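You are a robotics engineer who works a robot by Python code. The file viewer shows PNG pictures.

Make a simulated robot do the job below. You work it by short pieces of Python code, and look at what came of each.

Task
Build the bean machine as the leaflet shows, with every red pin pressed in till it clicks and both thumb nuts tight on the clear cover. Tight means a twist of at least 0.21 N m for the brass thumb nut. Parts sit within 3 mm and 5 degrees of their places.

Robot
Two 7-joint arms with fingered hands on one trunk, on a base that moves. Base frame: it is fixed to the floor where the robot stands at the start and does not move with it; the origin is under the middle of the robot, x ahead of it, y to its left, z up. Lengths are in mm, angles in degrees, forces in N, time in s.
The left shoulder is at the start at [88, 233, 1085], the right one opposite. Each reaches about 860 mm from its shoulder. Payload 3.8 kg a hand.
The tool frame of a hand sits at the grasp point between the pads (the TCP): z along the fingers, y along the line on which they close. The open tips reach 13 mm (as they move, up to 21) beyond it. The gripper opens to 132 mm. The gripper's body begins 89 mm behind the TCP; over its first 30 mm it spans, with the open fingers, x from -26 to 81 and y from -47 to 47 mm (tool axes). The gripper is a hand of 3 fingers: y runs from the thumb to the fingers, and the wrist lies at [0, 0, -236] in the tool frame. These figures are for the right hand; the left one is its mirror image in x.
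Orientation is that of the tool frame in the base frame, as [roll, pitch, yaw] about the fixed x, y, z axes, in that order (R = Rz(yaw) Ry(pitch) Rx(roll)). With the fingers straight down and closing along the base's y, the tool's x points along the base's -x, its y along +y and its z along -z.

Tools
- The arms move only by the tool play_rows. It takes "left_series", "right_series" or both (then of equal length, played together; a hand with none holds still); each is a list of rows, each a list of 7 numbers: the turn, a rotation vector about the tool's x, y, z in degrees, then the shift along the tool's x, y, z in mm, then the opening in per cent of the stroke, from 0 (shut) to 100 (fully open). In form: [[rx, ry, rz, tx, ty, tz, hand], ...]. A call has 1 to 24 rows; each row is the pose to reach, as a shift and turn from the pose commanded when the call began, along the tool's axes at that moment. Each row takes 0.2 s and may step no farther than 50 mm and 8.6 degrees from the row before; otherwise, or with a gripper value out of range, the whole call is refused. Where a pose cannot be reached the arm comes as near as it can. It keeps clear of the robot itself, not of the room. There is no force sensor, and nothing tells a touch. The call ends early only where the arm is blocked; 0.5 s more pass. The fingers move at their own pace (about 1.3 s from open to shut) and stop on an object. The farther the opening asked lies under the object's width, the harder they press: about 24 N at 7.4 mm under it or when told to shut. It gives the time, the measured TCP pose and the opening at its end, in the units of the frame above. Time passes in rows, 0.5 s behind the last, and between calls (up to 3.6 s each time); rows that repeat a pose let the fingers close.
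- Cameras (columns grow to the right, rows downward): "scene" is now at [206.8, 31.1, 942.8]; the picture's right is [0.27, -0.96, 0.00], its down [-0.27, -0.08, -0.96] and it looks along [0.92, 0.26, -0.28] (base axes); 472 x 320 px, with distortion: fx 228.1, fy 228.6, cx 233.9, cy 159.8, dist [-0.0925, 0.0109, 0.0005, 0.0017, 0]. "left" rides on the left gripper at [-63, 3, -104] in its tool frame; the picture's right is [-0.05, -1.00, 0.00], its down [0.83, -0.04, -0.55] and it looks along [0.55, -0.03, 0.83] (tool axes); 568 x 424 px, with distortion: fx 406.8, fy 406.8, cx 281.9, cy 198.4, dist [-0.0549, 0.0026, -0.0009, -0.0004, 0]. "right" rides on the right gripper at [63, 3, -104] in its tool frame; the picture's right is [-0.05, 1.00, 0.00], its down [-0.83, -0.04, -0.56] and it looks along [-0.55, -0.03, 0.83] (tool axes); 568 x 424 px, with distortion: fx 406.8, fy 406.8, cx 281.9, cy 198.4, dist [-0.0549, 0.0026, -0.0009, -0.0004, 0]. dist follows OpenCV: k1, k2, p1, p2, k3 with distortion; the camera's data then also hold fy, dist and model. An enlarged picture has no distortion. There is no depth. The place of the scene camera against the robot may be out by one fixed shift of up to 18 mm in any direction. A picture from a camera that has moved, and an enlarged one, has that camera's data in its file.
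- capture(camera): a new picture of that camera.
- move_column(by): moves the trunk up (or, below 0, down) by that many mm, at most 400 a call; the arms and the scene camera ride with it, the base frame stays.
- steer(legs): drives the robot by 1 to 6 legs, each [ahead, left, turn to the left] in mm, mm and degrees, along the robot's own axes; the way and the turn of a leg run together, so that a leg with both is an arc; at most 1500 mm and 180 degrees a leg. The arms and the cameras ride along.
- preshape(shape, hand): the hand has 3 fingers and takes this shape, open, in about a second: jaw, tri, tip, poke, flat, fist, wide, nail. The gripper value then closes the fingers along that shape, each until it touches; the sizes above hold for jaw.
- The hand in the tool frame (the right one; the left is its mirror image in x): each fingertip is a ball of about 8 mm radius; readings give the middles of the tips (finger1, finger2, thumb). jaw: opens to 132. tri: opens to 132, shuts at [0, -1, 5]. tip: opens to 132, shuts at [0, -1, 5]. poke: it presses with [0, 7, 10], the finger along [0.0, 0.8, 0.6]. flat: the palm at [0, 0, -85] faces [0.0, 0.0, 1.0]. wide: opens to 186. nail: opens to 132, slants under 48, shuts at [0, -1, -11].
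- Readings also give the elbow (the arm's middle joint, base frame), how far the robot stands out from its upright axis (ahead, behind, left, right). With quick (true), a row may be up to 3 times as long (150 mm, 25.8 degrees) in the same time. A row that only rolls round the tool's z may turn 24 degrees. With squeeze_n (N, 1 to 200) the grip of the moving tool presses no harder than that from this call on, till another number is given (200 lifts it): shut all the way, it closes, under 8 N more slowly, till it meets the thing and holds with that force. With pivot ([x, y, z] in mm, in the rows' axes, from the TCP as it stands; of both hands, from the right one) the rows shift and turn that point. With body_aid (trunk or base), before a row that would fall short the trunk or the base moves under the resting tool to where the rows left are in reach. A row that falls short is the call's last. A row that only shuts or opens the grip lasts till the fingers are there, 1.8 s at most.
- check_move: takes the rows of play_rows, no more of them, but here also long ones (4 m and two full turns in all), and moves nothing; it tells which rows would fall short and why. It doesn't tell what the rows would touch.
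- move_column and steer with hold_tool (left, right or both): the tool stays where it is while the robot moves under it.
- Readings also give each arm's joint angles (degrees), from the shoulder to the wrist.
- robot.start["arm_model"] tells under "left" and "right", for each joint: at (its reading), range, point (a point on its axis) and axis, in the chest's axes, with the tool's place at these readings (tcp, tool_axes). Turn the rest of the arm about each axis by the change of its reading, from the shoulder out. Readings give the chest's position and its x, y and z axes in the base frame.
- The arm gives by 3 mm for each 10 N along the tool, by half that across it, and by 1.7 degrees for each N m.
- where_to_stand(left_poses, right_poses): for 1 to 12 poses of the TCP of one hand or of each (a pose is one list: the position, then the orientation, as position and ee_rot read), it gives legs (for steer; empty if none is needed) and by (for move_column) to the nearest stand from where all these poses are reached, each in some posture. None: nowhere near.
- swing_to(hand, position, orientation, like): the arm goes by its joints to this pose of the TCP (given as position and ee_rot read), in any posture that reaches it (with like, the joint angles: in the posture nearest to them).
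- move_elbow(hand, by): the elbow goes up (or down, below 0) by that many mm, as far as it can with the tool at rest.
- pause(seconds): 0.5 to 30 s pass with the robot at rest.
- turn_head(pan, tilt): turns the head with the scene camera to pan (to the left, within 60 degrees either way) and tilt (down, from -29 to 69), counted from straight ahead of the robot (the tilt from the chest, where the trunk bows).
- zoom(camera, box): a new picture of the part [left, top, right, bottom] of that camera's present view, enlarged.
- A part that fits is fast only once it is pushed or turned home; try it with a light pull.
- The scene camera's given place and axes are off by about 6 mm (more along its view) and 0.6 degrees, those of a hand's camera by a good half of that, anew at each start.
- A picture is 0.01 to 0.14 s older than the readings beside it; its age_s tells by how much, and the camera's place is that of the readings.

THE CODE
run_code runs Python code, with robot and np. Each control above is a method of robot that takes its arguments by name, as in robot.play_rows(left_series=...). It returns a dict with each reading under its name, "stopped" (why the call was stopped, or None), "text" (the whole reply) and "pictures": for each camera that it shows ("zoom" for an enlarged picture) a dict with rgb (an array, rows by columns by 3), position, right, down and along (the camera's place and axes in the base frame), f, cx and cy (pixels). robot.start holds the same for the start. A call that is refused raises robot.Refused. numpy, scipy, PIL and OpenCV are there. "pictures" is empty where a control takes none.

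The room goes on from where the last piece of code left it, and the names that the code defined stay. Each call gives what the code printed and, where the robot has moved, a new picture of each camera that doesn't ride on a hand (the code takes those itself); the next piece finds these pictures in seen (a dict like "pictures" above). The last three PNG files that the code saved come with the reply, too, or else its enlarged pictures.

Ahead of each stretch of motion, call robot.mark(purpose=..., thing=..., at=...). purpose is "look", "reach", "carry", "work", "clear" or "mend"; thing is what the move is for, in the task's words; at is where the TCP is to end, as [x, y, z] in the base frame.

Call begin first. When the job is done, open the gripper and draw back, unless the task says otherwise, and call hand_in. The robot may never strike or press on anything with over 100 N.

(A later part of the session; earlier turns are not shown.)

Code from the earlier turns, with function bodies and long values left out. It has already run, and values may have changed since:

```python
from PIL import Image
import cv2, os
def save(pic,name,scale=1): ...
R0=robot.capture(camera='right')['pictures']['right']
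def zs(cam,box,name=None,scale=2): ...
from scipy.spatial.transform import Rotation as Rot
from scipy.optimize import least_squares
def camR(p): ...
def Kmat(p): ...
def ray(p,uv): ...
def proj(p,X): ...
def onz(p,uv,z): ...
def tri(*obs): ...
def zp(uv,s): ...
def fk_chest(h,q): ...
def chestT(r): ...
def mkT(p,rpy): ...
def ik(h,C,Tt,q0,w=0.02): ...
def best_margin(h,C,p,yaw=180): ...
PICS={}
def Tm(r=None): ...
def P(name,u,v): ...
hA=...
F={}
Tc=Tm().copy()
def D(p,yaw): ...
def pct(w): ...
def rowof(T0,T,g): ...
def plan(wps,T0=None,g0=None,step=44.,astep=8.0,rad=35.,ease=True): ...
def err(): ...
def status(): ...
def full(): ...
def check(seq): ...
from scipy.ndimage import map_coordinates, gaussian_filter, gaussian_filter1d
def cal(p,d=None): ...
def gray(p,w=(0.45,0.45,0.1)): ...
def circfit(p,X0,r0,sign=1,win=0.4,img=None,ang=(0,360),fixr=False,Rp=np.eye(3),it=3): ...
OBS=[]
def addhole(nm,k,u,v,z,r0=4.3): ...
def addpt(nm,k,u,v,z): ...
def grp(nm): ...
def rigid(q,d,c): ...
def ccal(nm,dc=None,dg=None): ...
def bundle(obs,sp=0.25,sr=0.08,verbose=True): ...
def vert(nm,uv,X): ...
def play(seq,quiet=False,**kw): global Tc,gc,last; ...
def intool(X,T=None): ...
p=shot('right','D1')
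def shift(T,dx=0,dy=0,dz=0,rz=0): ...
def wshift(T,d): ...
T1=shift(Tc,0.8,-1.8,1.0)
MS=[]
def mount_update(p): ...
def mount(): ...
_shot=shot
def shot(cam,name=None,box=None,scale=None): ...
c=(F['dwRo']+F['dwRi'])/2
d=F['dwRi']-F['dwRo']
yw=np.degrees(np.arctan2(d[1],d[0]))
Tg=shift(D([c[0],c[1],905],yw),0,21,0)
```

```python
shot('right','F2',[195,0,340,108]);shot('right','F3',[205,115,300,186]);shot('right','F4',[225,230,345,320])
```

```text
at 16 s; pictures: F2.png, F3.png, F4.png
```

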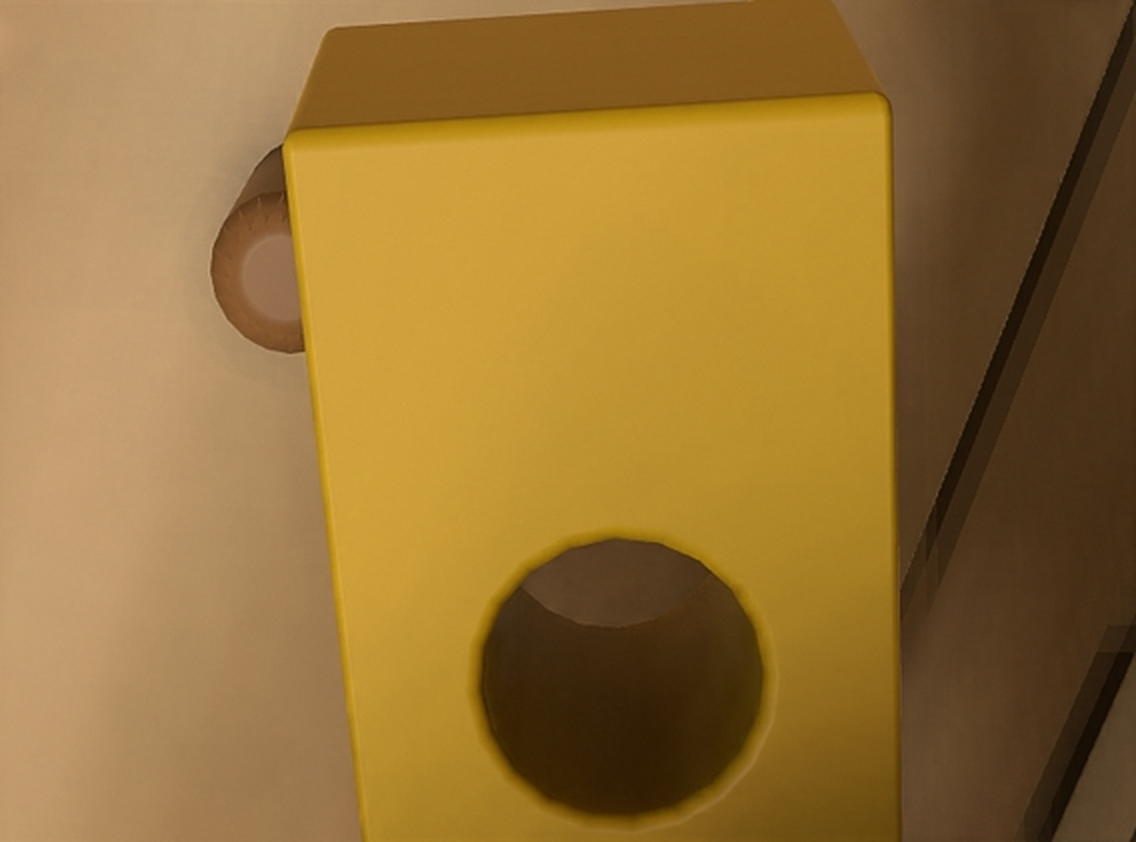

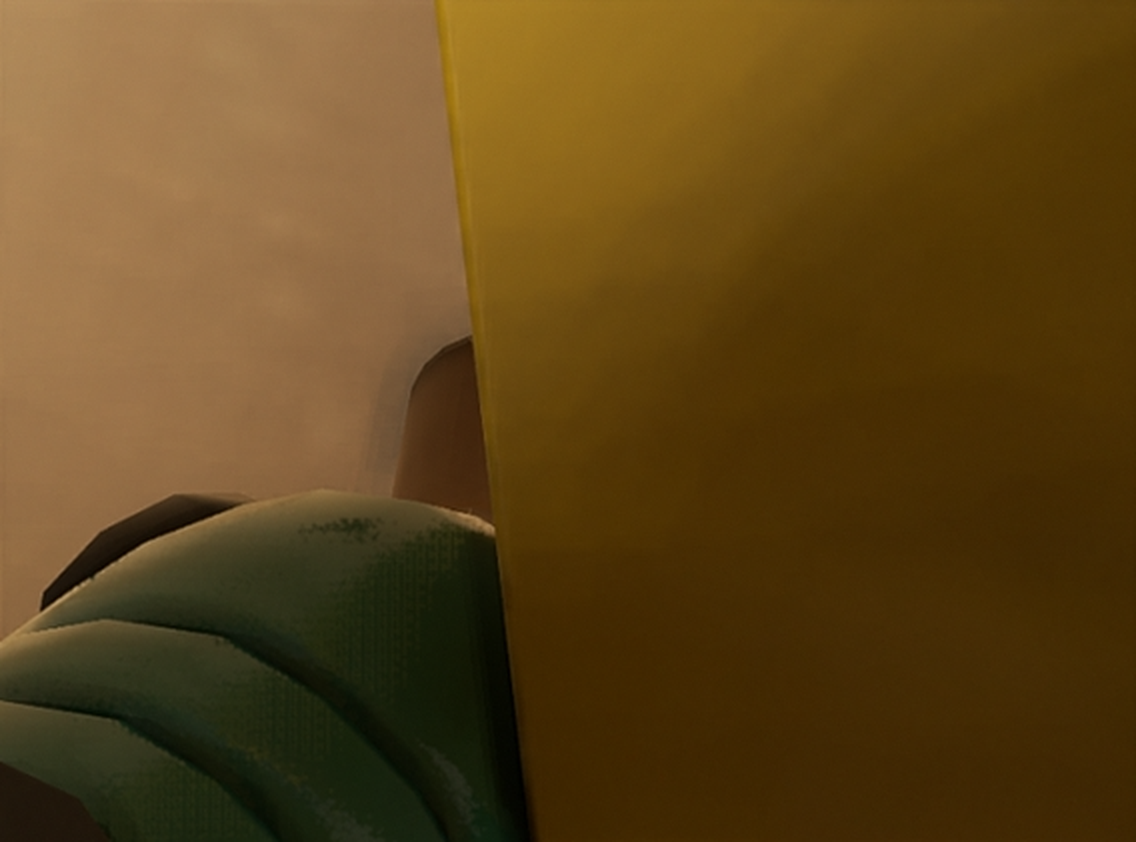

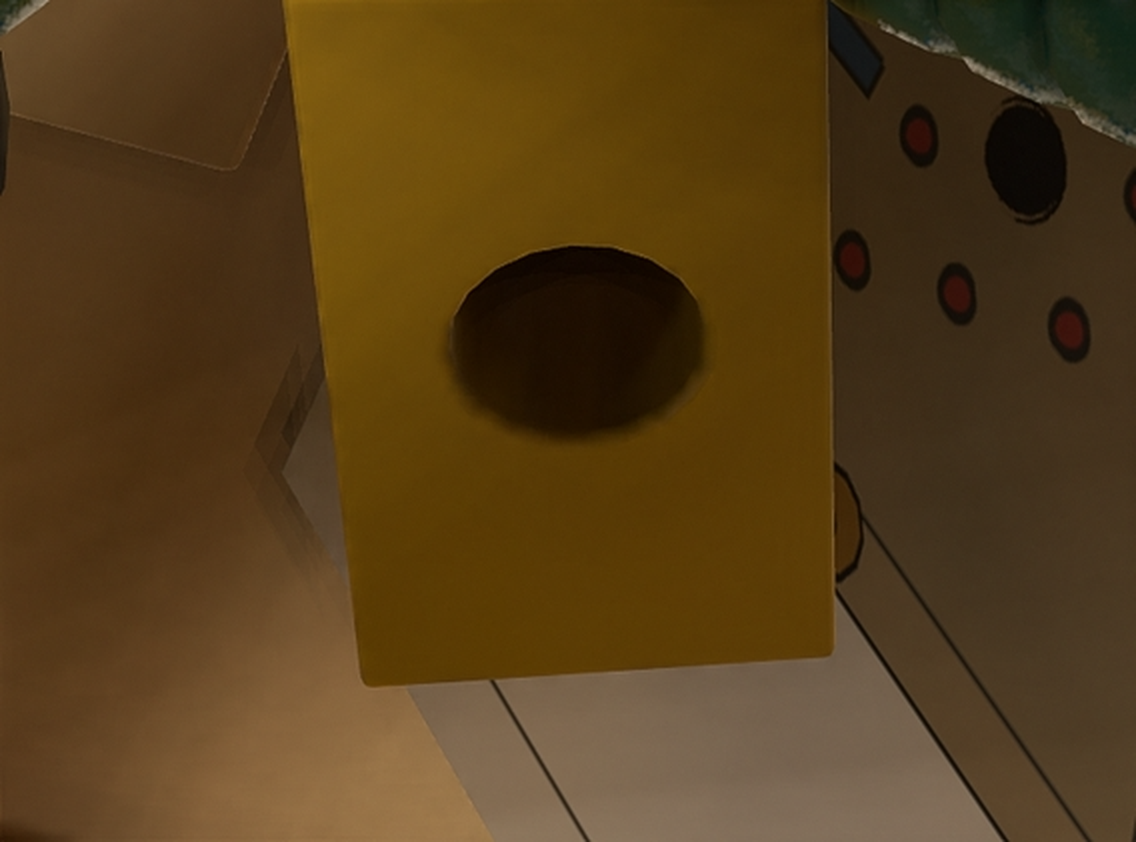

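```python
MPOS,MROT=mount();MPOS=np.array([62.4,3.3,-103.5])
def toolpic(p):
    q=dict(p);q['position']=MPOS.copy();q['right'],q['down'],q['along']=MROT[:,0],MROT[:,1],MROT[:,2]
    return cal(q)
def Test(p):
    """tool pose from the TCP reading and the camera reading, averaged"""
    R2=camR(p)@MROT.T;R=Rot.from_matrix([R2,p['T'][:3,:3]]).mean().as_matrix()
    T=np.eye(4);T[:3,:3]=R;T[:3,3]=0.5*(p['T'][:3,3]+p['position']-R@MPOS);return T
def worldpic(p,T=None):
    T=Test(p) if T is None else T
    q=toolpic(p);q['position']=T[:3,:3]@q['position']+T[:3,3]
    for k in('right','down','along'): q[k]=T[:3,:3]@q[k]
    return q
def seg(a,b,n=20,m=0.06):
    t=np.linspace(m,1-m,n)[:,None];a=np.array(a,float);b=np.array(b,float)
    return a+(b-a)*t,np.tile((b-a)/np.linalg.norm(b-a),(n,1))
def arc(c,r,a0=0,a1=360,n=36):
    th=np.radians(np.linspace(a0,a1,n,endpoint=(a1-a0)<360))
    return np.array(c,float)+r*np.c_[np.cos(th),np.sin(th),0*th],np.c_[-np.sin(th),np.cos(th),0*th]
def cat(L): return np.concatenate([l[0] for l in L]),np.concatenate([l[1] for l in L])
def pose6(x):
    T=np.eye(4);T[:3,:3]=Rot.from_euler('xyz',x[3:6],degrees=True).as_matrix();T[:3,3]=x[:3];return T
def xf(T,PT): return PT[0]@T[:3,:3].T+T[:3,3],PT[1]@T[:3,:3].T
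def fproj(q,X):
    Xc=(X-q['position'])@np.array([q['right'],q['down'],q['along']]).T;n=Xc[:,:2]/Xc[:,2:]
    d=q.get('dist')
    if d is not None:
        r2=(n**2).sum(1);x,y=n.T;k=1+d[0]*r2+d[1]*r2**2
        n=np.c_[x*k+2*d[2]*x*y+d[3]*(r2+2*x*x),y*k+d[2]*(r2+2*y*y)+2*d[3]*x*y]
    return n*[q['f'],q.get('fy',q['f'])]+[q['cx'],q['cy']]
def limg(q):
    im=q['rgb'].astype(float);return np.sqrt(im+8)*16
def fingermask(q):
    im=q['rgb'].astype(int);m=((im[...,1]>im[...,0]+2)&(im[...,1]>im[...,2]-6)&(im[...,2]>0.3*im[...,1])).astype(np.uint8)
    m=cv2.morphologyEx(m,cv2.MORPH_OPEN,np.ones((3,3),np.uint8))
    k=max(3,int(q['f']/120*1.0))|1
    return cv2.dilate(m,np.ones((2*k+1,2*k+1),np.uint8))>0
def edgefit(qs,model,x0,sig,wins=(1.5,0.8,0.45,0.35),show=None,imgf=limg,mask=True,gmin=1.5):
    """model(x,q,i)->(points,tangents); sig: prior sigmas (0 = fixed)"""
    x0=np.array(x0,float);sig=np.array(sig,float);free=sig>0;x=x0.copy()
    ims=[imgf(q) for q in qs];ims=[im if im.ndim==3 else im[...,None] for im in ims]
    ms=[fingermask(q) if mask else np.zeros(q['rgb'].shape[:2],bool) for q in qs]
    for w in wins:
        data=[]
        for i,q in enumerate(qs):
            X,Tn=model(x,q,i);uv=fproj(q,X);t=fproj(q,X+0.05*Tn)-uv;t/=np.linalg.norm(t,axis=1)[:,None]+1e-12;n=np.c_[-t[:,1],t[:,0]]
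            dep=(X-q['position'])@q['along'];ppm=q['f']/dep;H,W=ims[i].shape[:2]
            ok=(uv[:,0]>4)&(uv[:,0]<W-5)&(uv[:,1]>4)&(uv[:,1]<H-5)&(dep>0)
            if not ok.any(): data.append(None);continue
            wp=max(2.0,w*np.median(ppm[ok]));s=np.arange(-np.ceil(wp)-3,np.ceil(wp)+3.01,0.33)
            I=0
            for tt in(-1.5,0,1.5):
                Q=uv[:,None,:]+n[:,None,:]*s[None,:,None]+t[:,None,:]*tt
                I=I+np.stack([map_coordinates(ims[i][...,c],[Q[...,1],Q[...,0]],order=1,mode='nearest') for c in range(ims[i].shape[2])],-1)/3
            g=np.linalg.norm(gaussian_filter1d(I,2.5,axis=1,order=1),axis=2)*3
            gw=g*(abs(s)<=wp)*(1-0.3*(s/wp)**2).clip(0);j=np.argmax(gw,axis=1).clip(1,len(s)-2);ii=np.arange(len(j))
            den=g[ii,j-1]-2*g[ii,j]+g[ii,j+1];dj=np.where(den<-1e-9,0.5*(g[ii,j-1]-g[ii,j+1])/np.minimum(den,-1e-9),0).clip(-1,1)
            off=s[j]+0.33*dj;e=uv+n*off[:,None]
            ok&=(g[ii,j]>gmin)&(abs(off)<wp-0.2)&~ms[i][e[:,1].round().astype(int).clip(0,H-1),e[:,0].round().astype(int).clip(0,W-1)]
            data.append((ok,e,n,1/np.maximum(0.4,0.08*ppm)*np.minimum(1,g[ii,j]/(3*gmin)),ppm))
        def f(y,raw=False):
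            xx=x.copy();xx[free]=y;res=[]
            for i,q in enumerate(qs):
                if data[i] is None: continue
                ok,e,n,wt,ppm=data[i];d=((fproj(q,model(xx,q,i)[0])-e)*n).sum(1)
                if raw: res.append((d/ppm)[ok])
                else:
                    r=(d*wt)[ok];c=max(1.0,w*2.5);res.append(np.sign(r)*c*np.sqrt(np.log1p((r/c)**2))*0.5)
            if not raw: res.append((y-x0[free])/sig[free])
            return np.concatenate(res)
        s_=least_squares(f,x[free],method='lm' );x[free]=s_.x
    raw=f(x[free],True);sd=np.zeros(len(x));sd[free]=np.sqrt(np.diag(np.linalg.pinv(s_.jac.T@s_.jac)))
    if show:
        tiles=[]
        for i,q in enumerate(qs):
            im=cv2.resize(q['rgb'],None,fx=2,fy=2,interpolation=cv2.INTER_CUBIC).copy();uv=fproj(q,model(x,q,i)[0])
            for k,(u,v) in enumerate(uv):
                if abs(u)<5e3 and abs(v)<5e3: cv2.circle(im,(int(round(2*u+.5)),int(round(2*v+.5))),2,(0,255,255) if data[i] is not None and data[i][0][k] else (255,0,255),-1)
            tiles.append(im)
        montage(tiles,show)
    return x,sd,(len(raw),round(float(np.median(abs(raw))),3))
def montage(tiles,name,cols=2):
    if len(tiles)==1: Image.fromarray(tiles[0]).save(name+'.png');return
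    W,H=760,568;rows=(len(tiles)+cols-1)//cols;out=np.zeros((rows*H,cols*W,3),np.uint8)
    for i,t in enumerate(tiles):
        s=min(W/t.shape[1],H/t.shape[0]);t=cv2.resize(t,None,fx=s,fy=s,interpolation=cv2.INTER_AREA if s<1 else cv2.INTER_CUBIC)[:H,:W]
        out[(i//cols)*H:(i//cols)*H+t.shape[0],(i%cols)*W:(i%cols)*W+t.shape[1]]=t
    Image.fromarray(out).save(name+'.png')
def guide_model(x,q,i):
    # frame: top face centre, z down; x[6]=half length, x[7]=half width, x[8]=height, x[9]=hole r
    L,W,H,r=x[6:10]
    E=[seg((-L,-W,0),(L,-W,0),50),seg((-L,W,0),(L,W,0),50),seg((-L,-W,0),(-L,W,0),14),seg((L,-W,0),(L,W,0),14),seg((L,-W,H),(L,W,H),14),seg((L,-W,0),(L,-W,H),8,.15),seg((L,W,0),(L,W,H),8,.15),
       arc((30,0,0),r),arc((-30,0,0),r),arc((30,0,H),r,145,215,12)]
    return xf(pose6(x),cat(E))
qs=[toolpic(PICS[n]) for n in('F2','F4','F3','F0')]
xg,sd,inf=edgefit(qs,guide_model,[0.5,-0.8,-4,0,0,0,47,9,20.5,4.5],[3,3,3,3,3,3,2,1,2,.5],show='fit')
print(xg,sd,inf)
```

```text
[-0.19 -0.1  -5.16  1.91 -0.12 -0.01 46.85  8.92 20.4   4.55] [0.09 0.02 0.19 0.26 0.13 0.03 0.06 0.03 0.27 0.02] (410, 0.053)
at 16 s; pictures: fit.png
```

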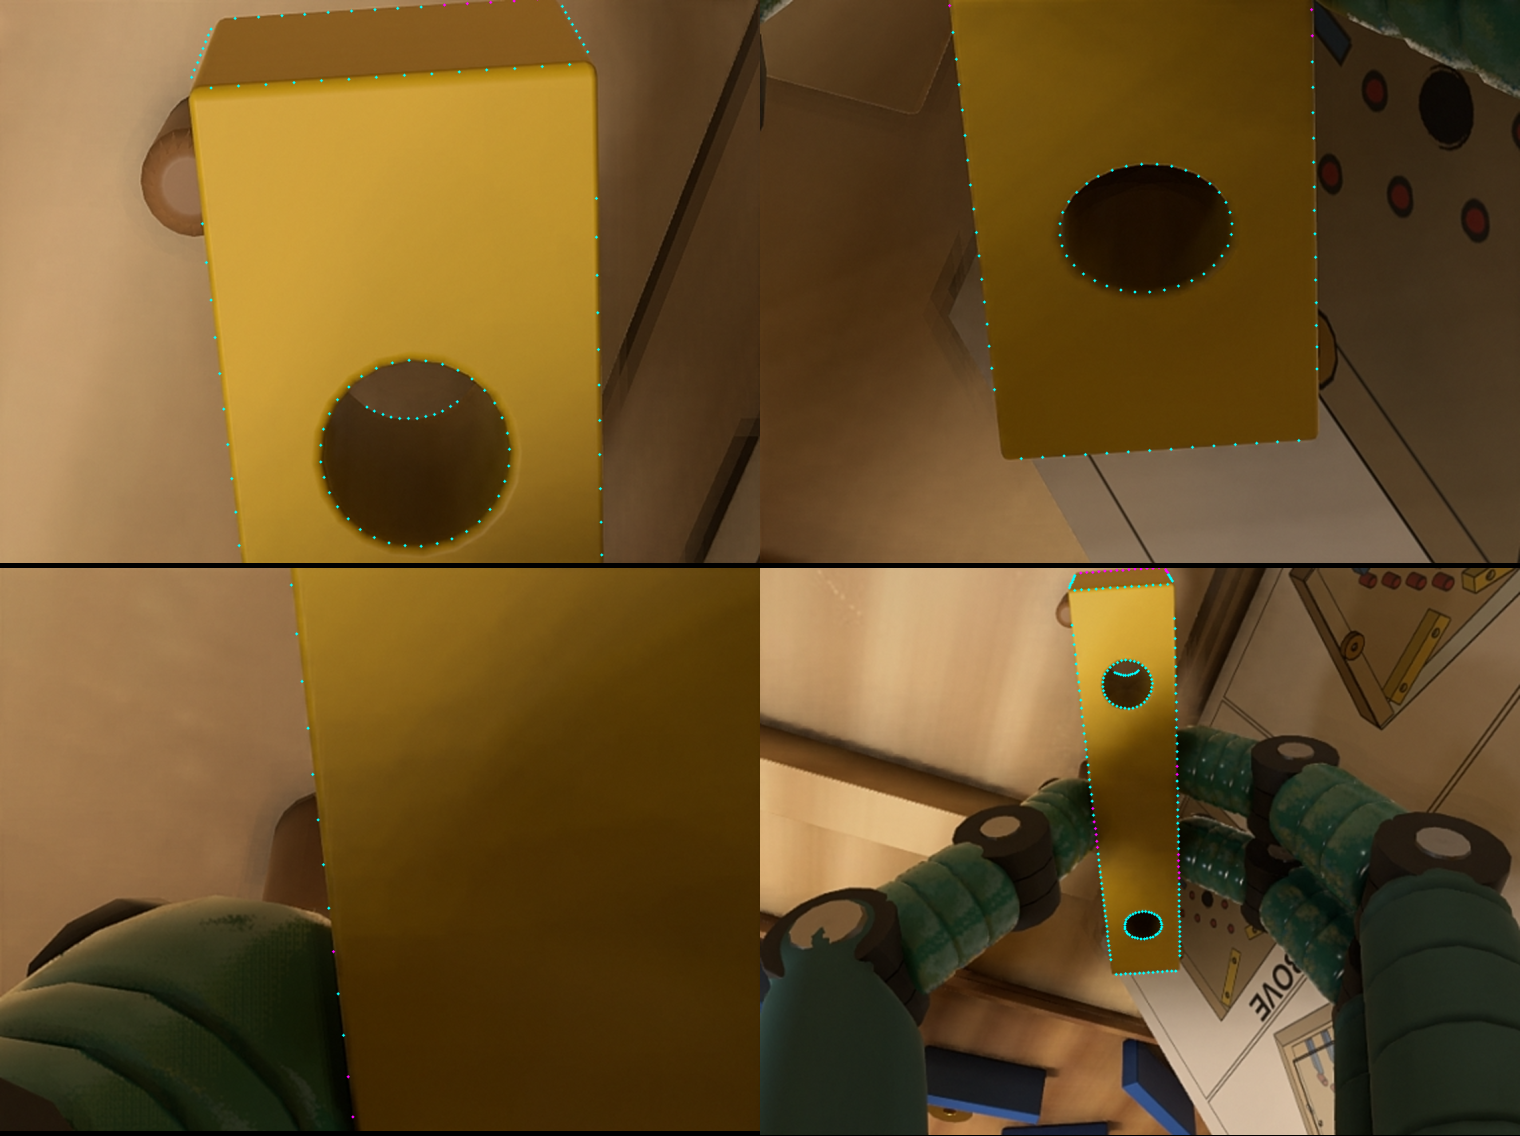

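```python
q2=worldpic(PICS['F2']);q3=worldpic(PICS['F3']);q4=worldpic(PICS['F4'])
print(Test(PICS['F2'])[:3,3],Tc[:3,3])
near=onz(q2,zp((284,277.5),2),838.6);print('near',near,F['dwRi'])
pts_=np.array([onz(q2,zp(uv,2),837) for uv in [(211,270),(222,316),(250,343),(290,353)]])
print(least_squares(lambda x:np.linalg.norm(pts_[:,:2]-x[:2],axis=1)-x[2],[near[0],near[1],4]).x)
pts_=np.array([onz(q3,zp(uv,2),821.6) for uv in [(412,386),(424,366),(440,350),(470,335)]])
s=least_squares(lambda x:np.linalg.norm(pts_[:,:2]-x[:2],axis=1)-4,F['dwRo'][:2]);print('far',s.x,s.fun,F['dwRo'],np.linalg.norm(s.x-near[:2]))
print('rail corner',onz(q4,zp((234,172),2),843.6),onz(ccal('A1'),zp((74,638),2),843.6))
print(tri((ccal('A1'),zp((74,638),2)),(ccal('A2'),zp((932,178),2.3))))
print('F1 scene', PICS['F1']['position'],PICS['A2']['position'])
```

```text
[727.49 419.43 905.26] [728.49 418.63 905.  ]
near [698.47 436.93 838.6 ] [696.77 436.66 838.42]
[698.3  436.32   3.63]
far [723.68 382.58] [ 0.02 -0.02 -0.01  0.01] [722.23 382.68 838.51] 59.909980439771346
rail corner [742.14 339.12 843.6 ] [739.57 361.58 843.6 ]
(array([740.18, 361.71, 843.03]), [0.11, 0.11])
F1 scene [311.5 345.9 936.5] [311.4 345.9 935.8]
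at 16 s; pictures: none, as the robot has not moved
```

```python
def servo(Tdes,Tnow,Tcnow=None):
    Tcnow=Tc if Tcnow is None else Tcnow
    T=np.eye(4);T[:3,:3]=Tdes[:3,:3]@Tnow[:3,:3].T@Tcnow[:3,:3];T[:3,3]=Tcnow[:3,3]+Tdes[:3,3]-Tnow[:3,3];return T
Gd=D([711.05,409.65,838.6+3+20.4],115.06)
Tdes=Gd@np.linalg.inv(pose6(xg));Th=servo(Tdes,Test(PICS['F2']));print(Th[:3,3])
play(plan([(wshift(Th,[2,1,14]),None),(Th,None)],step=25,rad=12))
shot('right','G0');shot('right','G1',[225,45,320,116]);shot('scene','G2',[205,112,284,165])
```

```text
[712.22 409.14 856.59]
t 17.0 pos [712.8, 410.3, 858.6] [178.1, -0.1, 114.9] w 14.6 err [0.6 1.2 2. ] [0.04 0.05 0.1 ]
at 17 s; pictures: scene, G0.png, G1.png, G2.png
```

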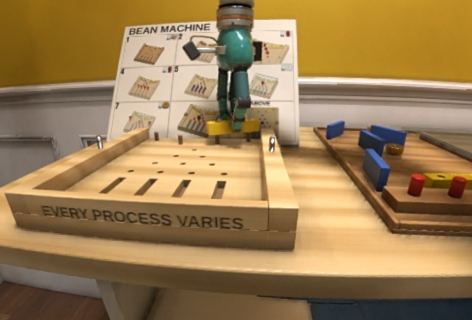

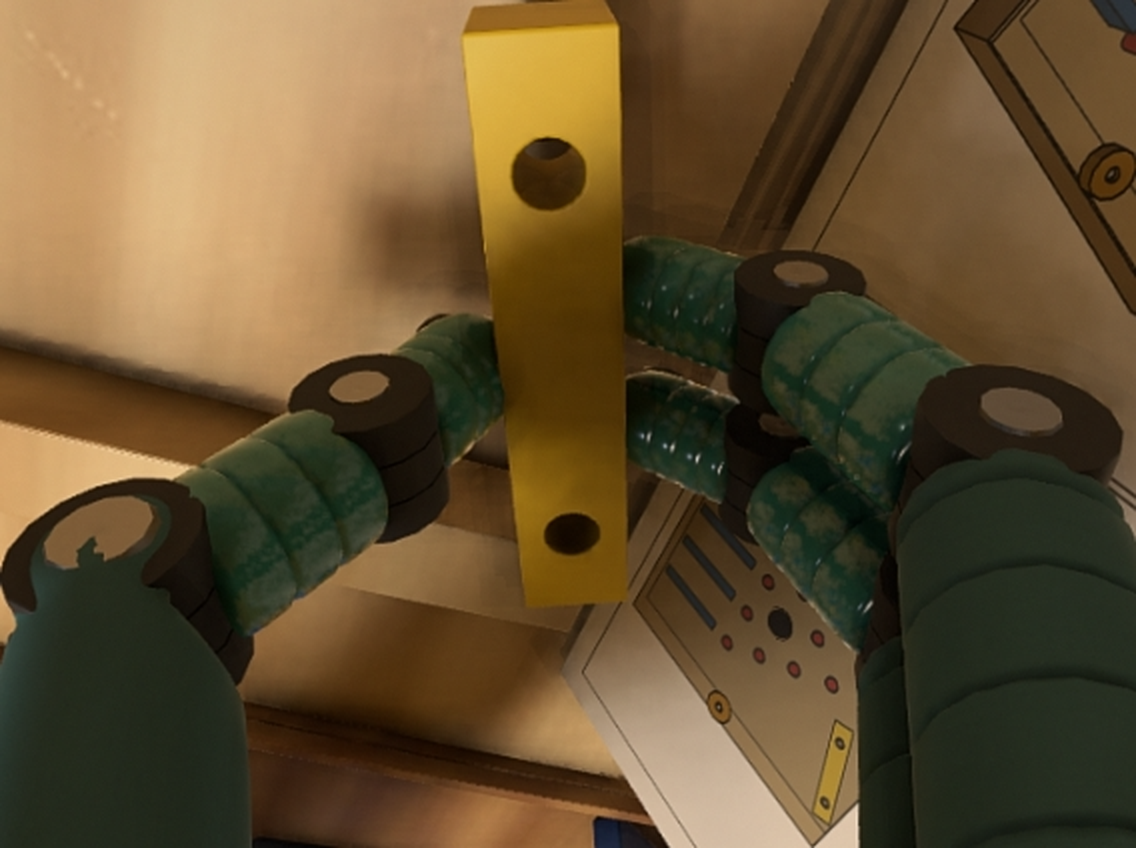

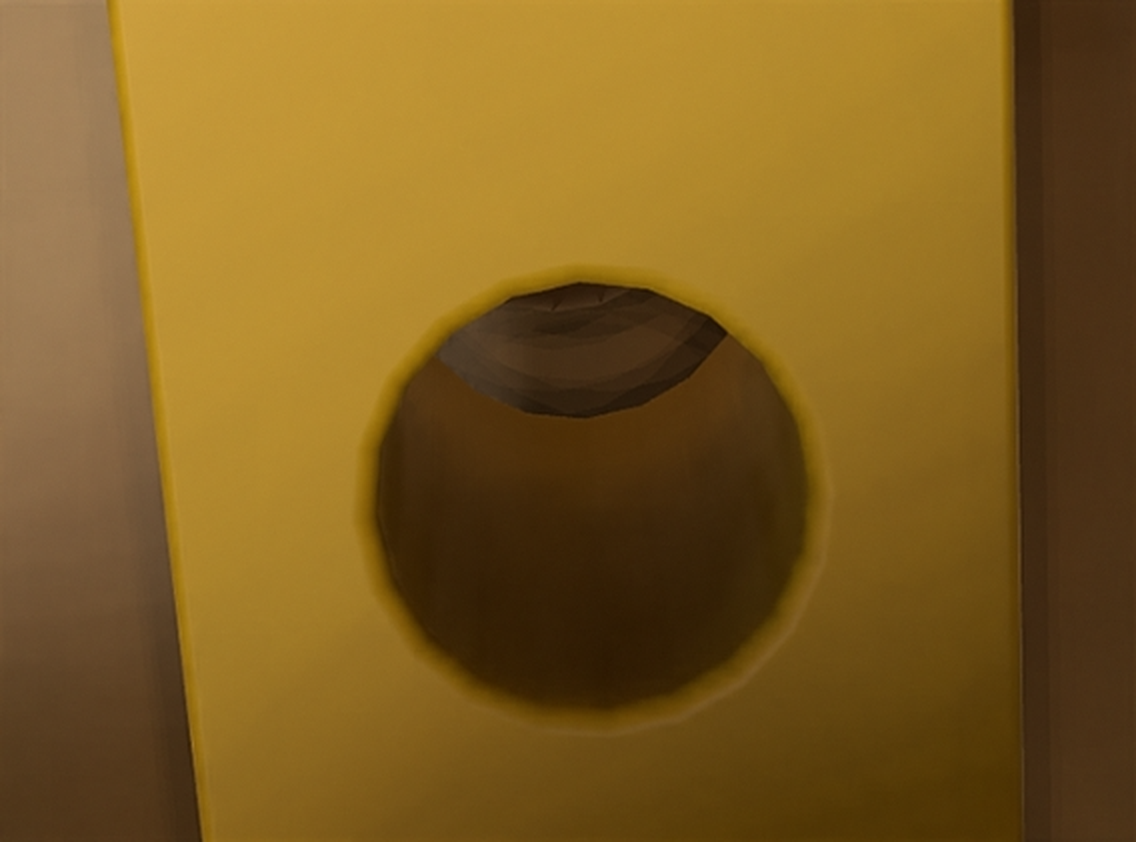

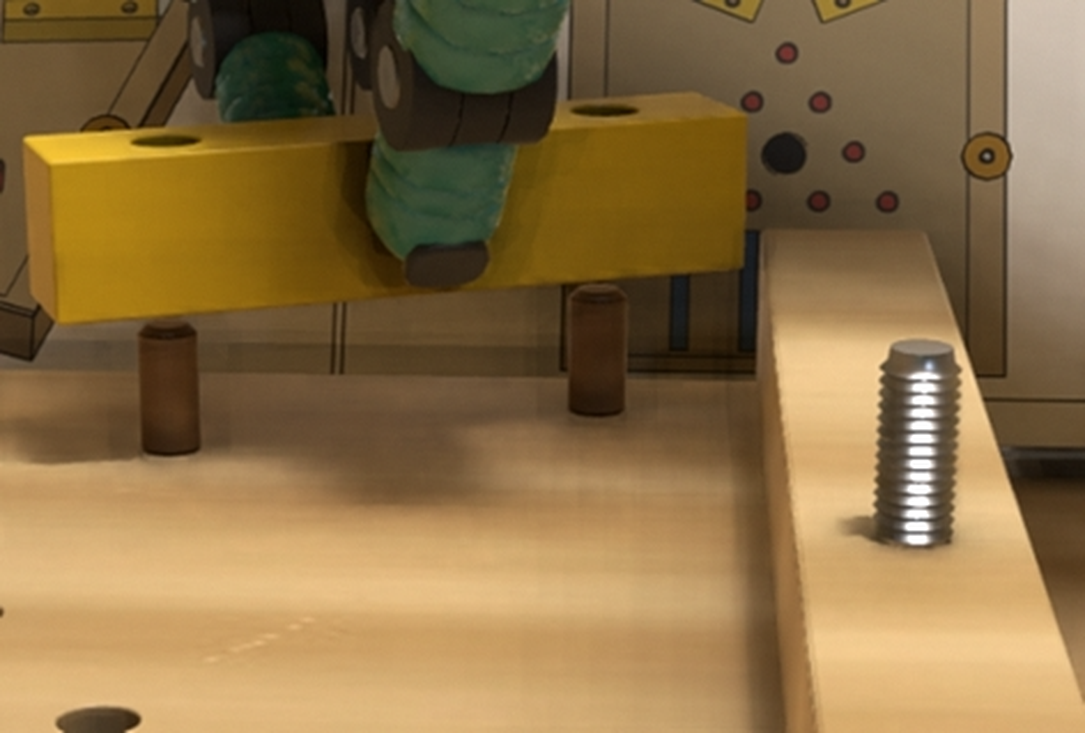

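```python
Th=shift(Tc,0.5,-0.1,0)
play([(wshift(Th,[0,0,-dz]),0.) for dz in (2,5,8,11)])
shot('scene','G3',[205,112,284,165]);shot('right','G4')
```

```text
t 18.1 pos [712.4, 410.7, 847.5] [178.2, -0.1, 114.9] w 14.6 err [0.5 1.1 1.9] [-0.01  0.14  0.1 ]
at 18 s; pictures: scene, G3.png, G4.png
```

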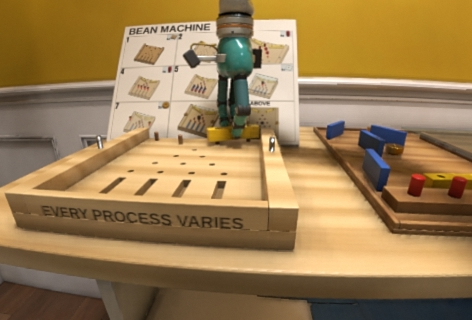

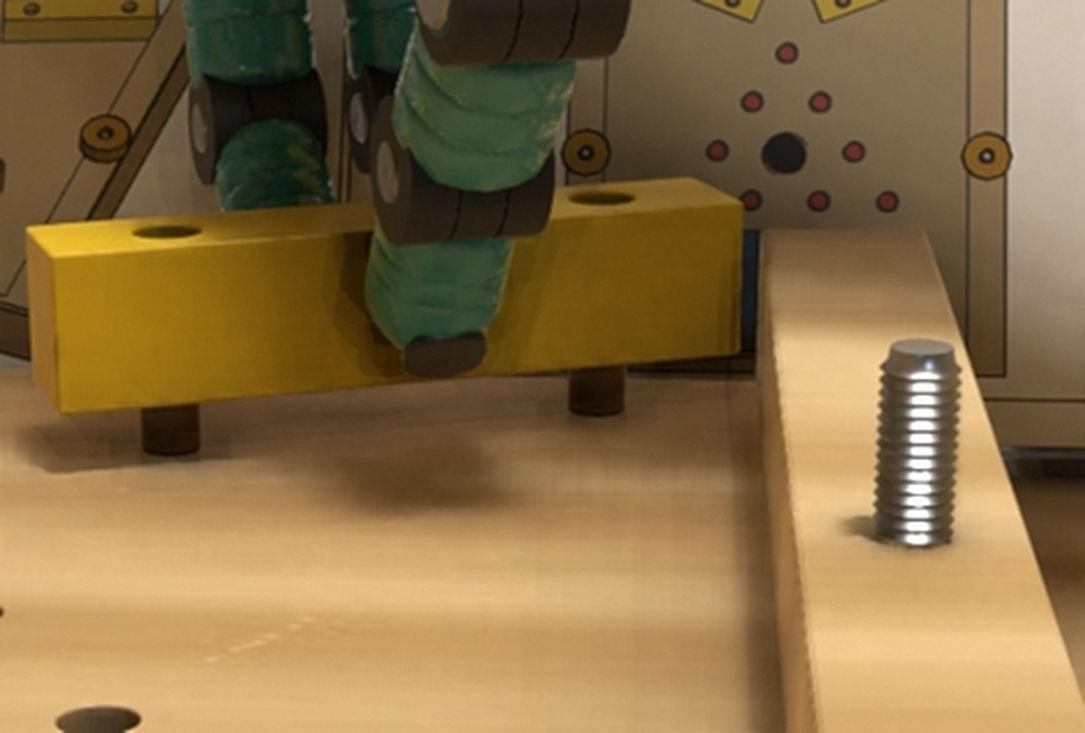

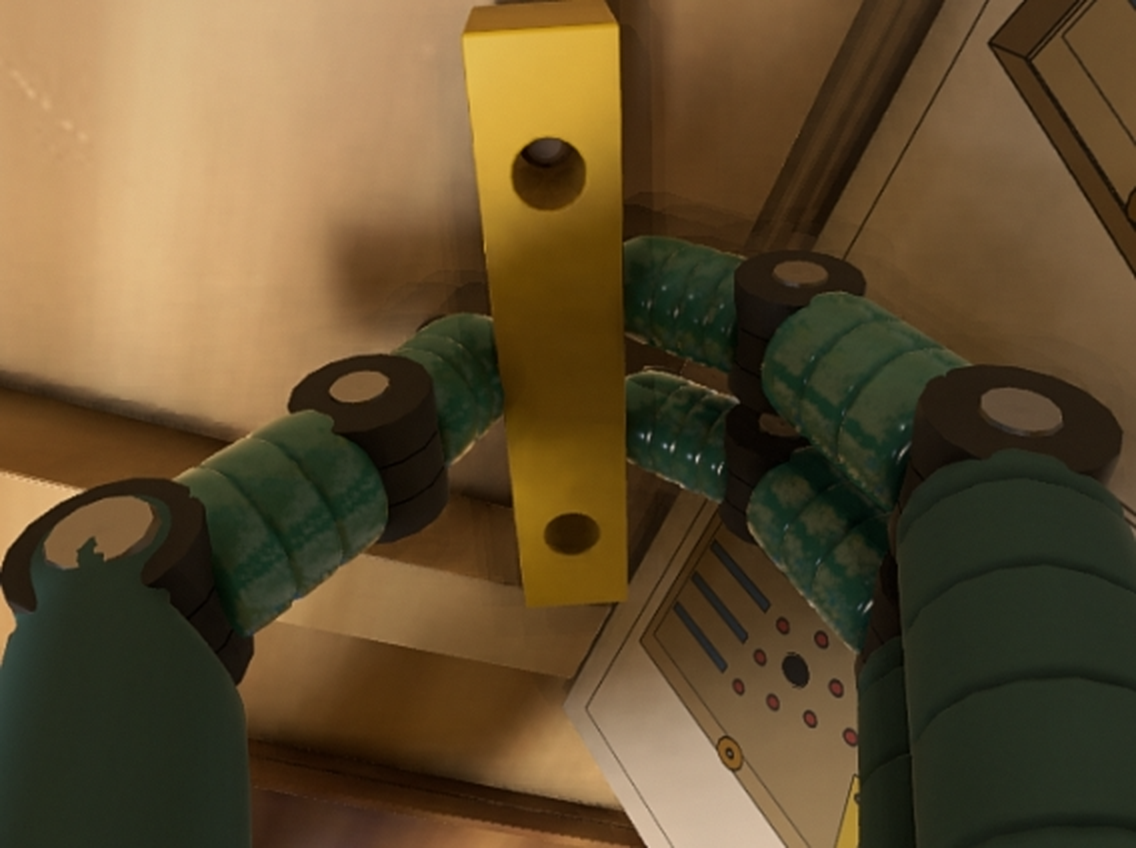

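```python
robot.mark(purpose='work',thing='press the yellow guide home',at=[712,410,838])
Th=Tc.copy()
play([(wshift(Th,[0,0,-dz]),0.) for dz in (3,6,9,11,12)])
shot('scene','G5',[205,112,284,165]);shot('right','G6')
```

```text
t 19.2 pos [711.7, 409.8, 837.3] [178.0, -0.2, 115.0] w 14.6 err [-0.2  0.2  3.7] [ 0.17 -0.    0.2 ]
at 19 s; pictures: scene, G5.png, G6.png
```

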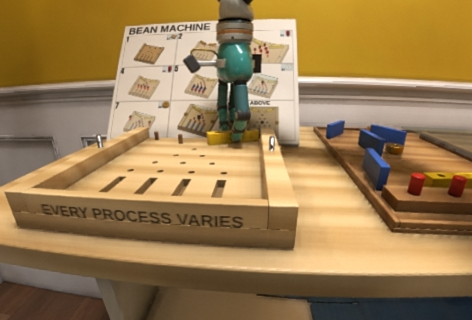

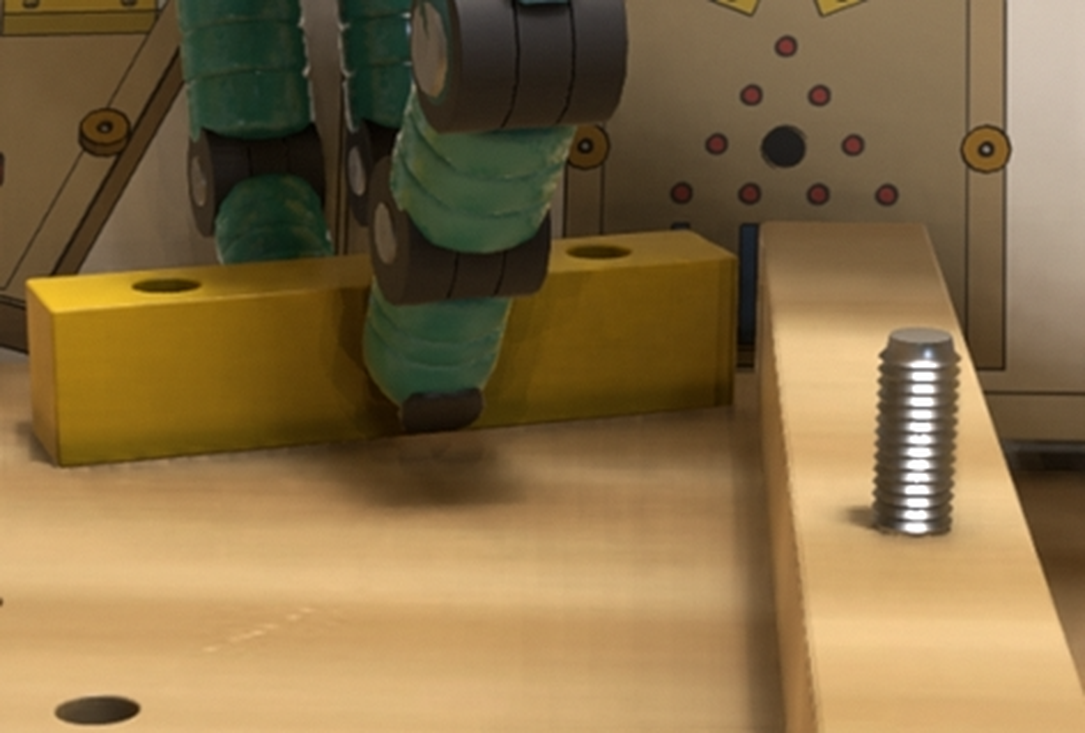

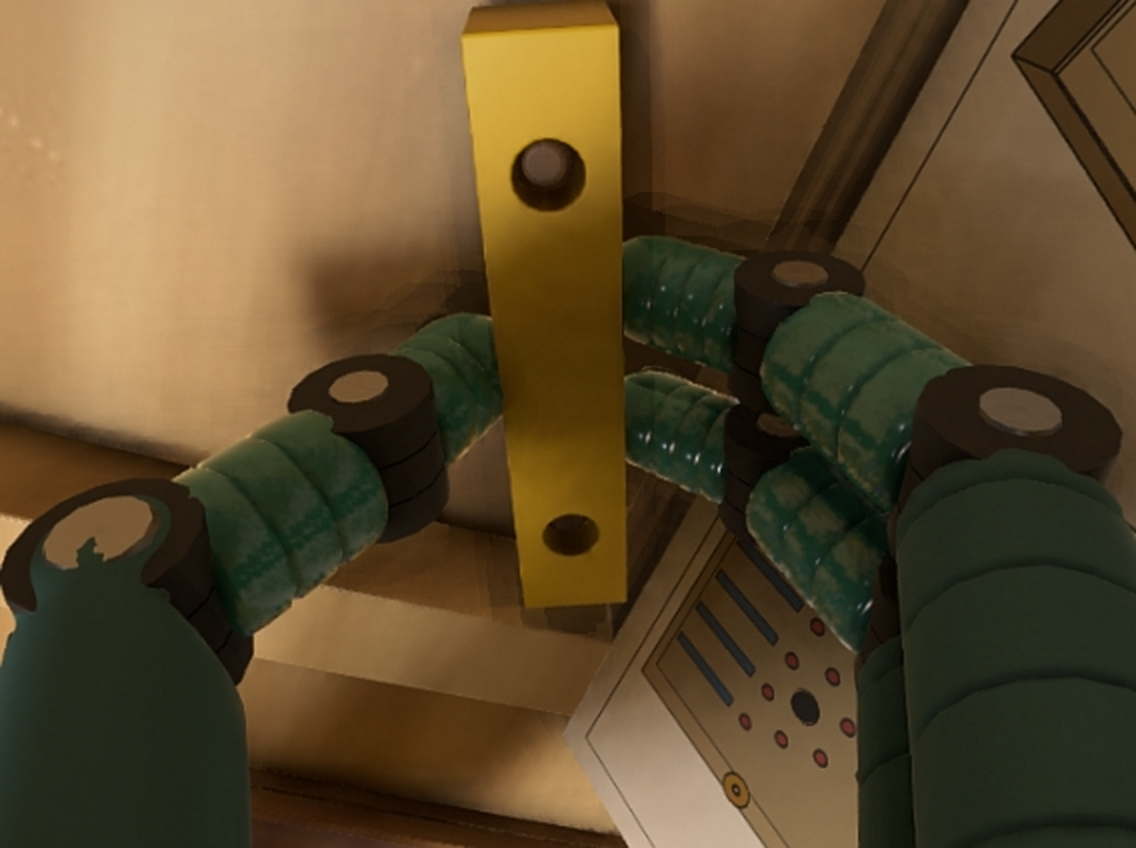

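```python
Th=Tc.copy()
play([(wshift(Th,[0,0,-dz]),0.) for dz in (2,4)])
shot('scene','G7',[205,112,284,165])
play([(wshift(Th,[0,0,dz]),0.) for dz in (0,3,5.5)])
shot('scene','G8',[205,112,284,165])
montage([cv2.resize(PICS[n]['rgb'],None,fx=2,fy=2) for n in('G5','G7','G8')],'m')
```

```text
t 19.9 pos [711.6, 409.9, 836.9] [177.8, -0.3, 114.9] w 14.7 err [-0.3  0.3  7.3] [ 0.34 -0.14  0.09]
t 20.8 pos [711.1, 411.4, 839.9] [178.2, -0.1, 114.9] w 14.7 err [-0.8  1.8  0.8] [-0.01  0.14  0.1 ]
at 21 s; pictures: scene, G7.png, G8.png, m.png
```

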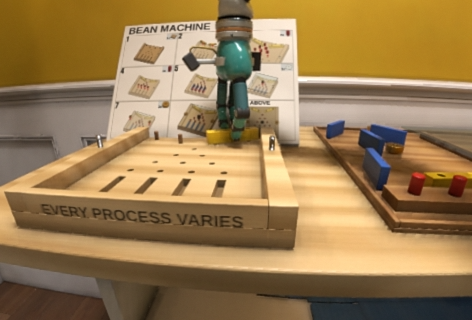

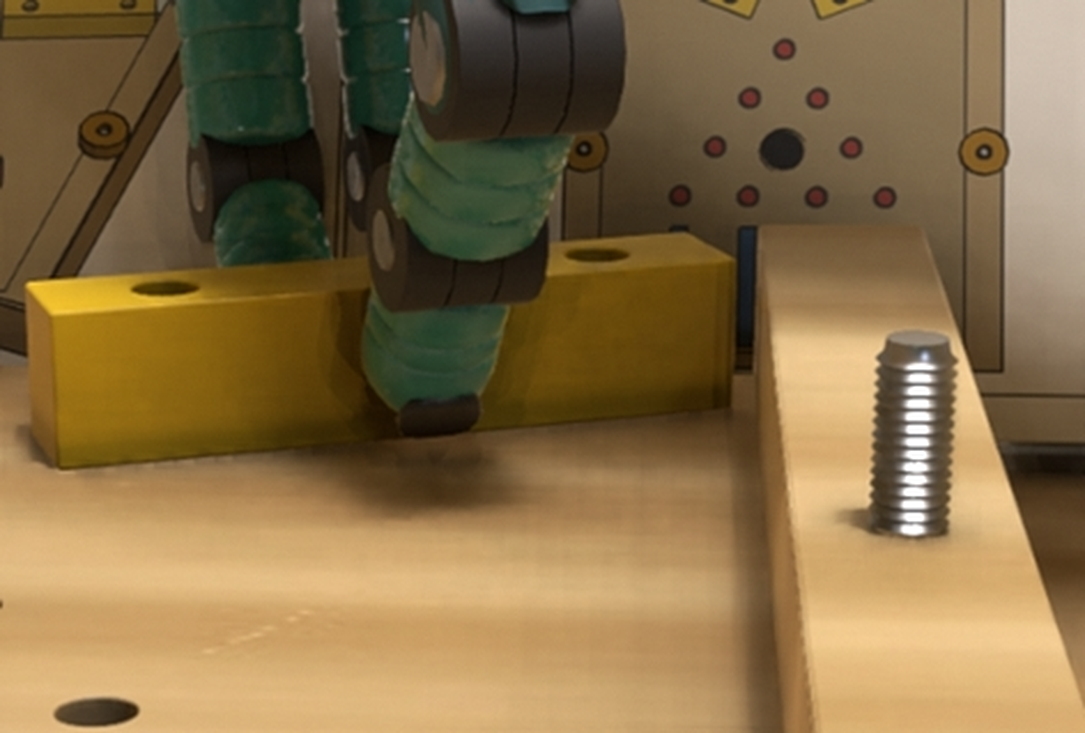

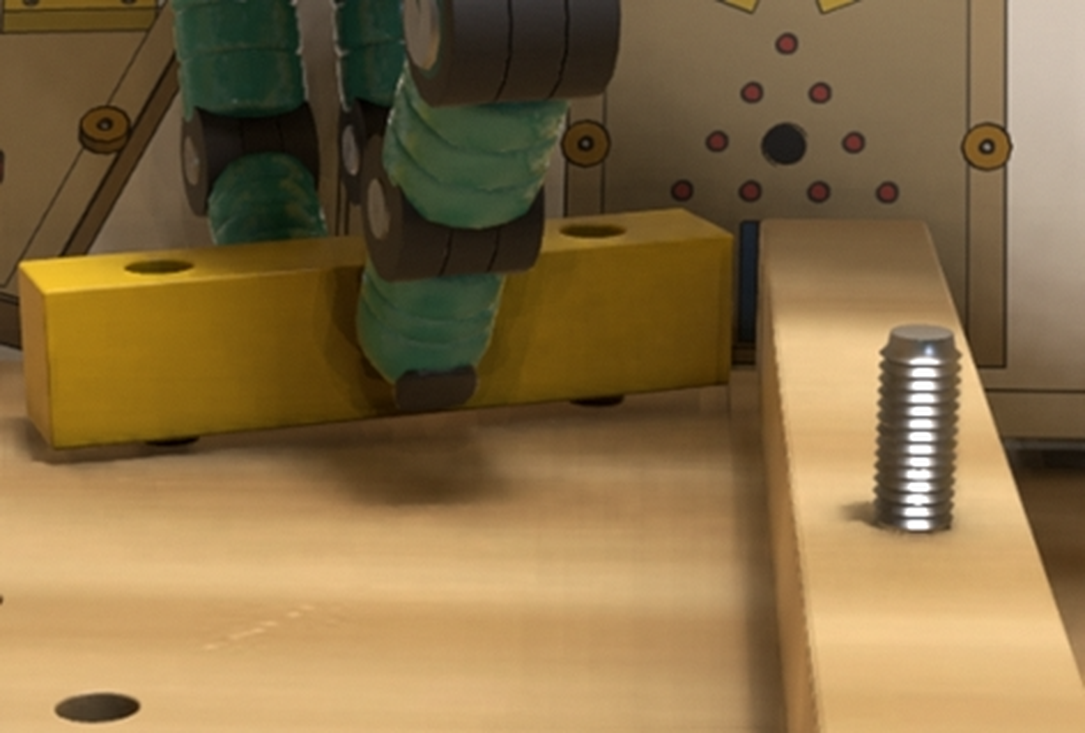

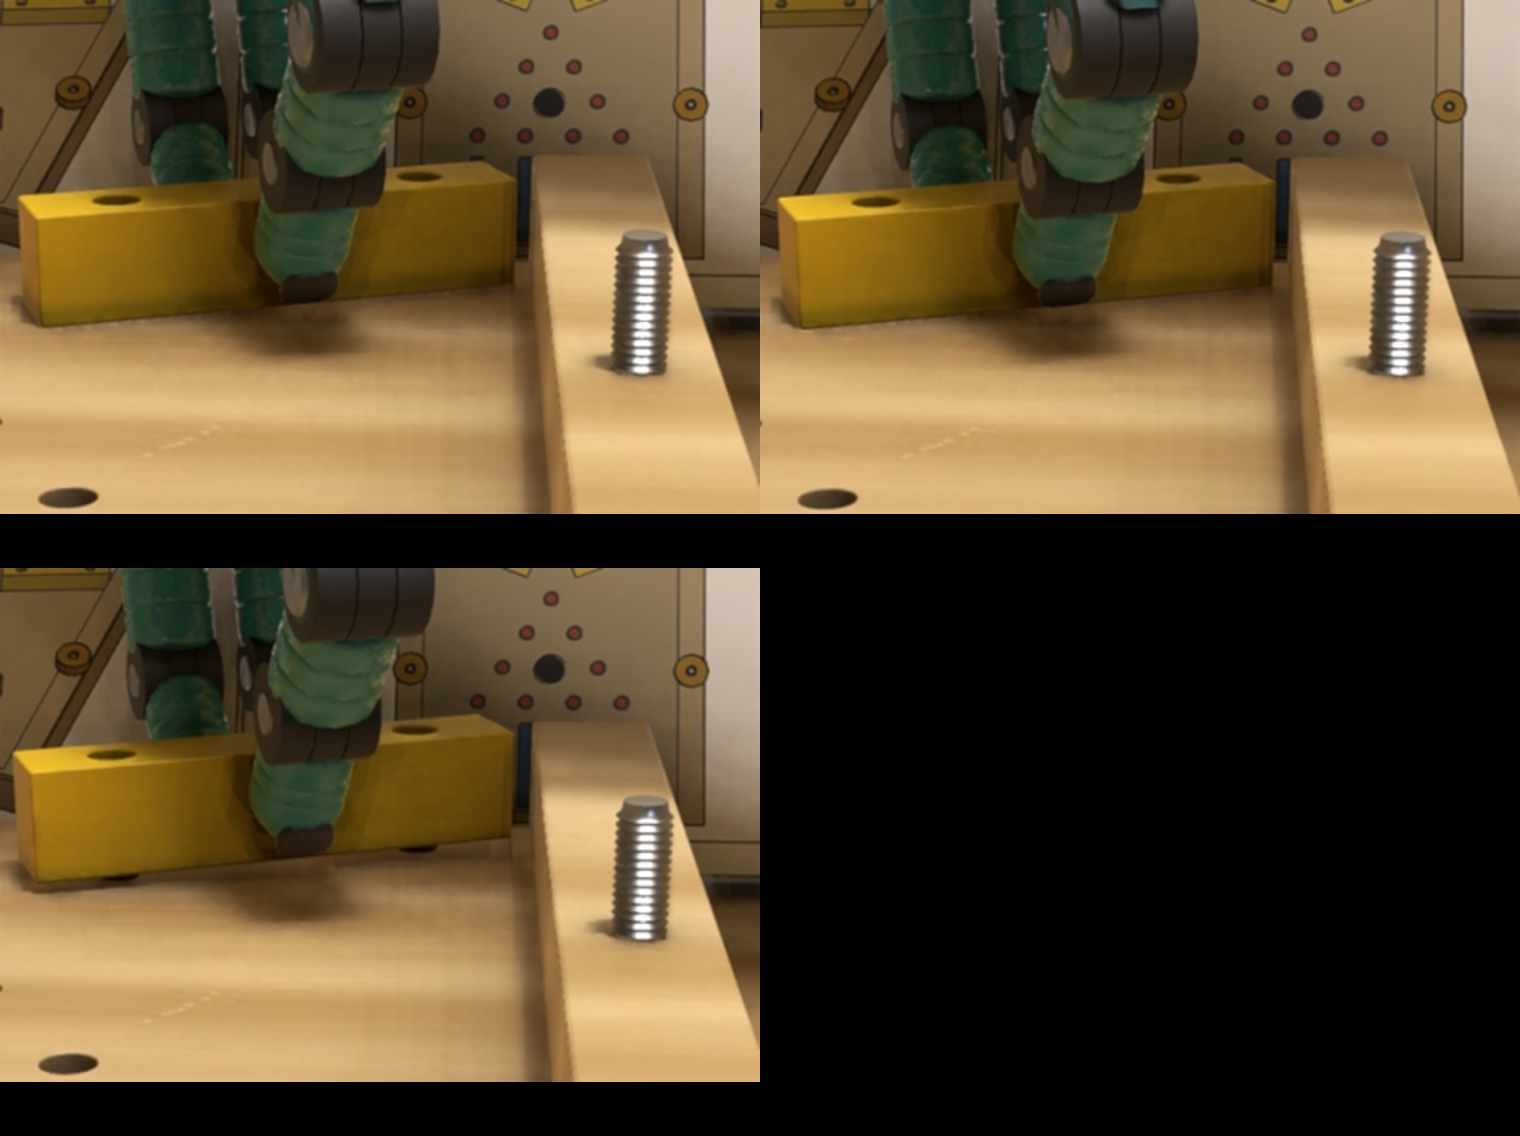

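```python
def W(nm): return worldpic(PICS[nm]) if PICS[nm]['cam']=='right' else ccal(nm)
def tr(*a): return tri(*[(W(nm),zp(uv,PICS[nm]['s'])) for nm,uv in a])
print('rack FL',tr(('A4',(779,195)),('B0',(457,126)),('A3',(551,579))))
print('rack BL',tr(('A4',(769,377)),('B0',(476,208)),('A3',(452,488))))
for nm,uvs in [('C0',[(185,0),(148,245),(110,482)]),('C4',[(82,0),(40,300),(0,570)])]:
    print([onz(W(nm),zp(uv,2),822.5) for uv in uvs])
print('pins',[onz(W('C0'),zp(uv,2),843) for uv in [(39,80),(25,274),(20,426)]],[onz(W('B0'),zp(uv,2),843) for uv in [(400,203),(291,231),(187,260),(88,287)]])
print('pin1',tr(('A4',(567,290)),('B0',(400,203)),('A3',(685,431))),'pin2',tr(('A4',(265,210)),('B0',(291,231)),('A3',(984,446))))
for nm,k,uv in OBS:
    if k in('g1R','g1L') and nm in('C4','D0','B0','A4'): print(nm,k,onz(W(nm),uv,829))
# finger geometry from D0 (open 37) and E0 (closed on 18): joint caps, on the plane of the link's camera-side face
for nm,L in [('D0',[('thumb tip',(392,365),0),('thumb kn',(273,394),10),('thumb kn2',(30,545),11),('f1 tip',(738,280),12),('f1 kn',(891,274),22),('f1 kn2',(1110,425),23)]),('E0',[('thumb kn',(357,387),10),('thumb kn2',(100,535),11),('f1 kn',(800,273),22),('f1 kn2',(1020,412),23)])]:
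    q=toolpic(PICS[nm])
    for k,uv,x in L:
        o,v=ray(q,zp(uv,2));print(nm,k,o+v*(x-o[0])/v[0])
```

```text
rack FL (array([520.92, 216.78, 823.36]), [0.7, 0.52, 0.24])
rack BL (array([554.53, 215.27, 822.72]), [1.05, 2.11, 1.1])
[array([554.46, 121.02, 822.5 ]), array([554.86,  62.72, 822.5 ]), array([553.61, -17.67, 822.5 ])]
[array([554.03,  84.71, 822.5 ]), array([554.05,  68.06, 822.5 ]), array([553.97,  51.65, 822.5 ])]
pins [array([537.15, 101.84, 843.  ]), array([537.01,  57.5 , 843.  ]), array([537.71,  13.24, 843.  ])] [array([537.18, 191.16, 843.  ]), array([536.28, 147.03, 843.  ]), array([536.07, 102.28, 843.  ]), array([535.46,  57.31, 843.  ])]
pin1 (array([537.49, 191.73, 843.85]), [0.39, 0.65, 0.44]) pin2 (array([537.  , 147.2 , 843.91]), [1.05, 0.95, 0.54])
B0 g1L [573.96 137.08 829.  ]
A4 g1L [575.43 137.48 829.  ]
C4 g1R [580.06  78.11 829.  ]
D0 g1L [574.33 137.26 829.  ]
D0 g1R [579.83  77.54 829.  ]
D0 thumb tip [  0.   -25.71   0.87]
D0 thumb kn [ 10.   -34.78 -21.32]
D0 thumb kn2 [ 11.   -50.75 -47.78]
D0 f1 tip [12.   25.06 -0.64]
D0 f1 kn [ 22.    37.79 -21.27]
D0 f1 kn2 [ 23.    45.01 -52.06]
E0 thumb kn [ 10.   -24.54 -20.63]
E0 thumb kn2 [ 11.   -44.17 -46.66]
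E0 f1 kn [ 22.    27.91 -19.98]
E0 f1 kn2 [ 23.    38.72 -49.71]
at 21 s; pictures: none, as the robot has not moved
```

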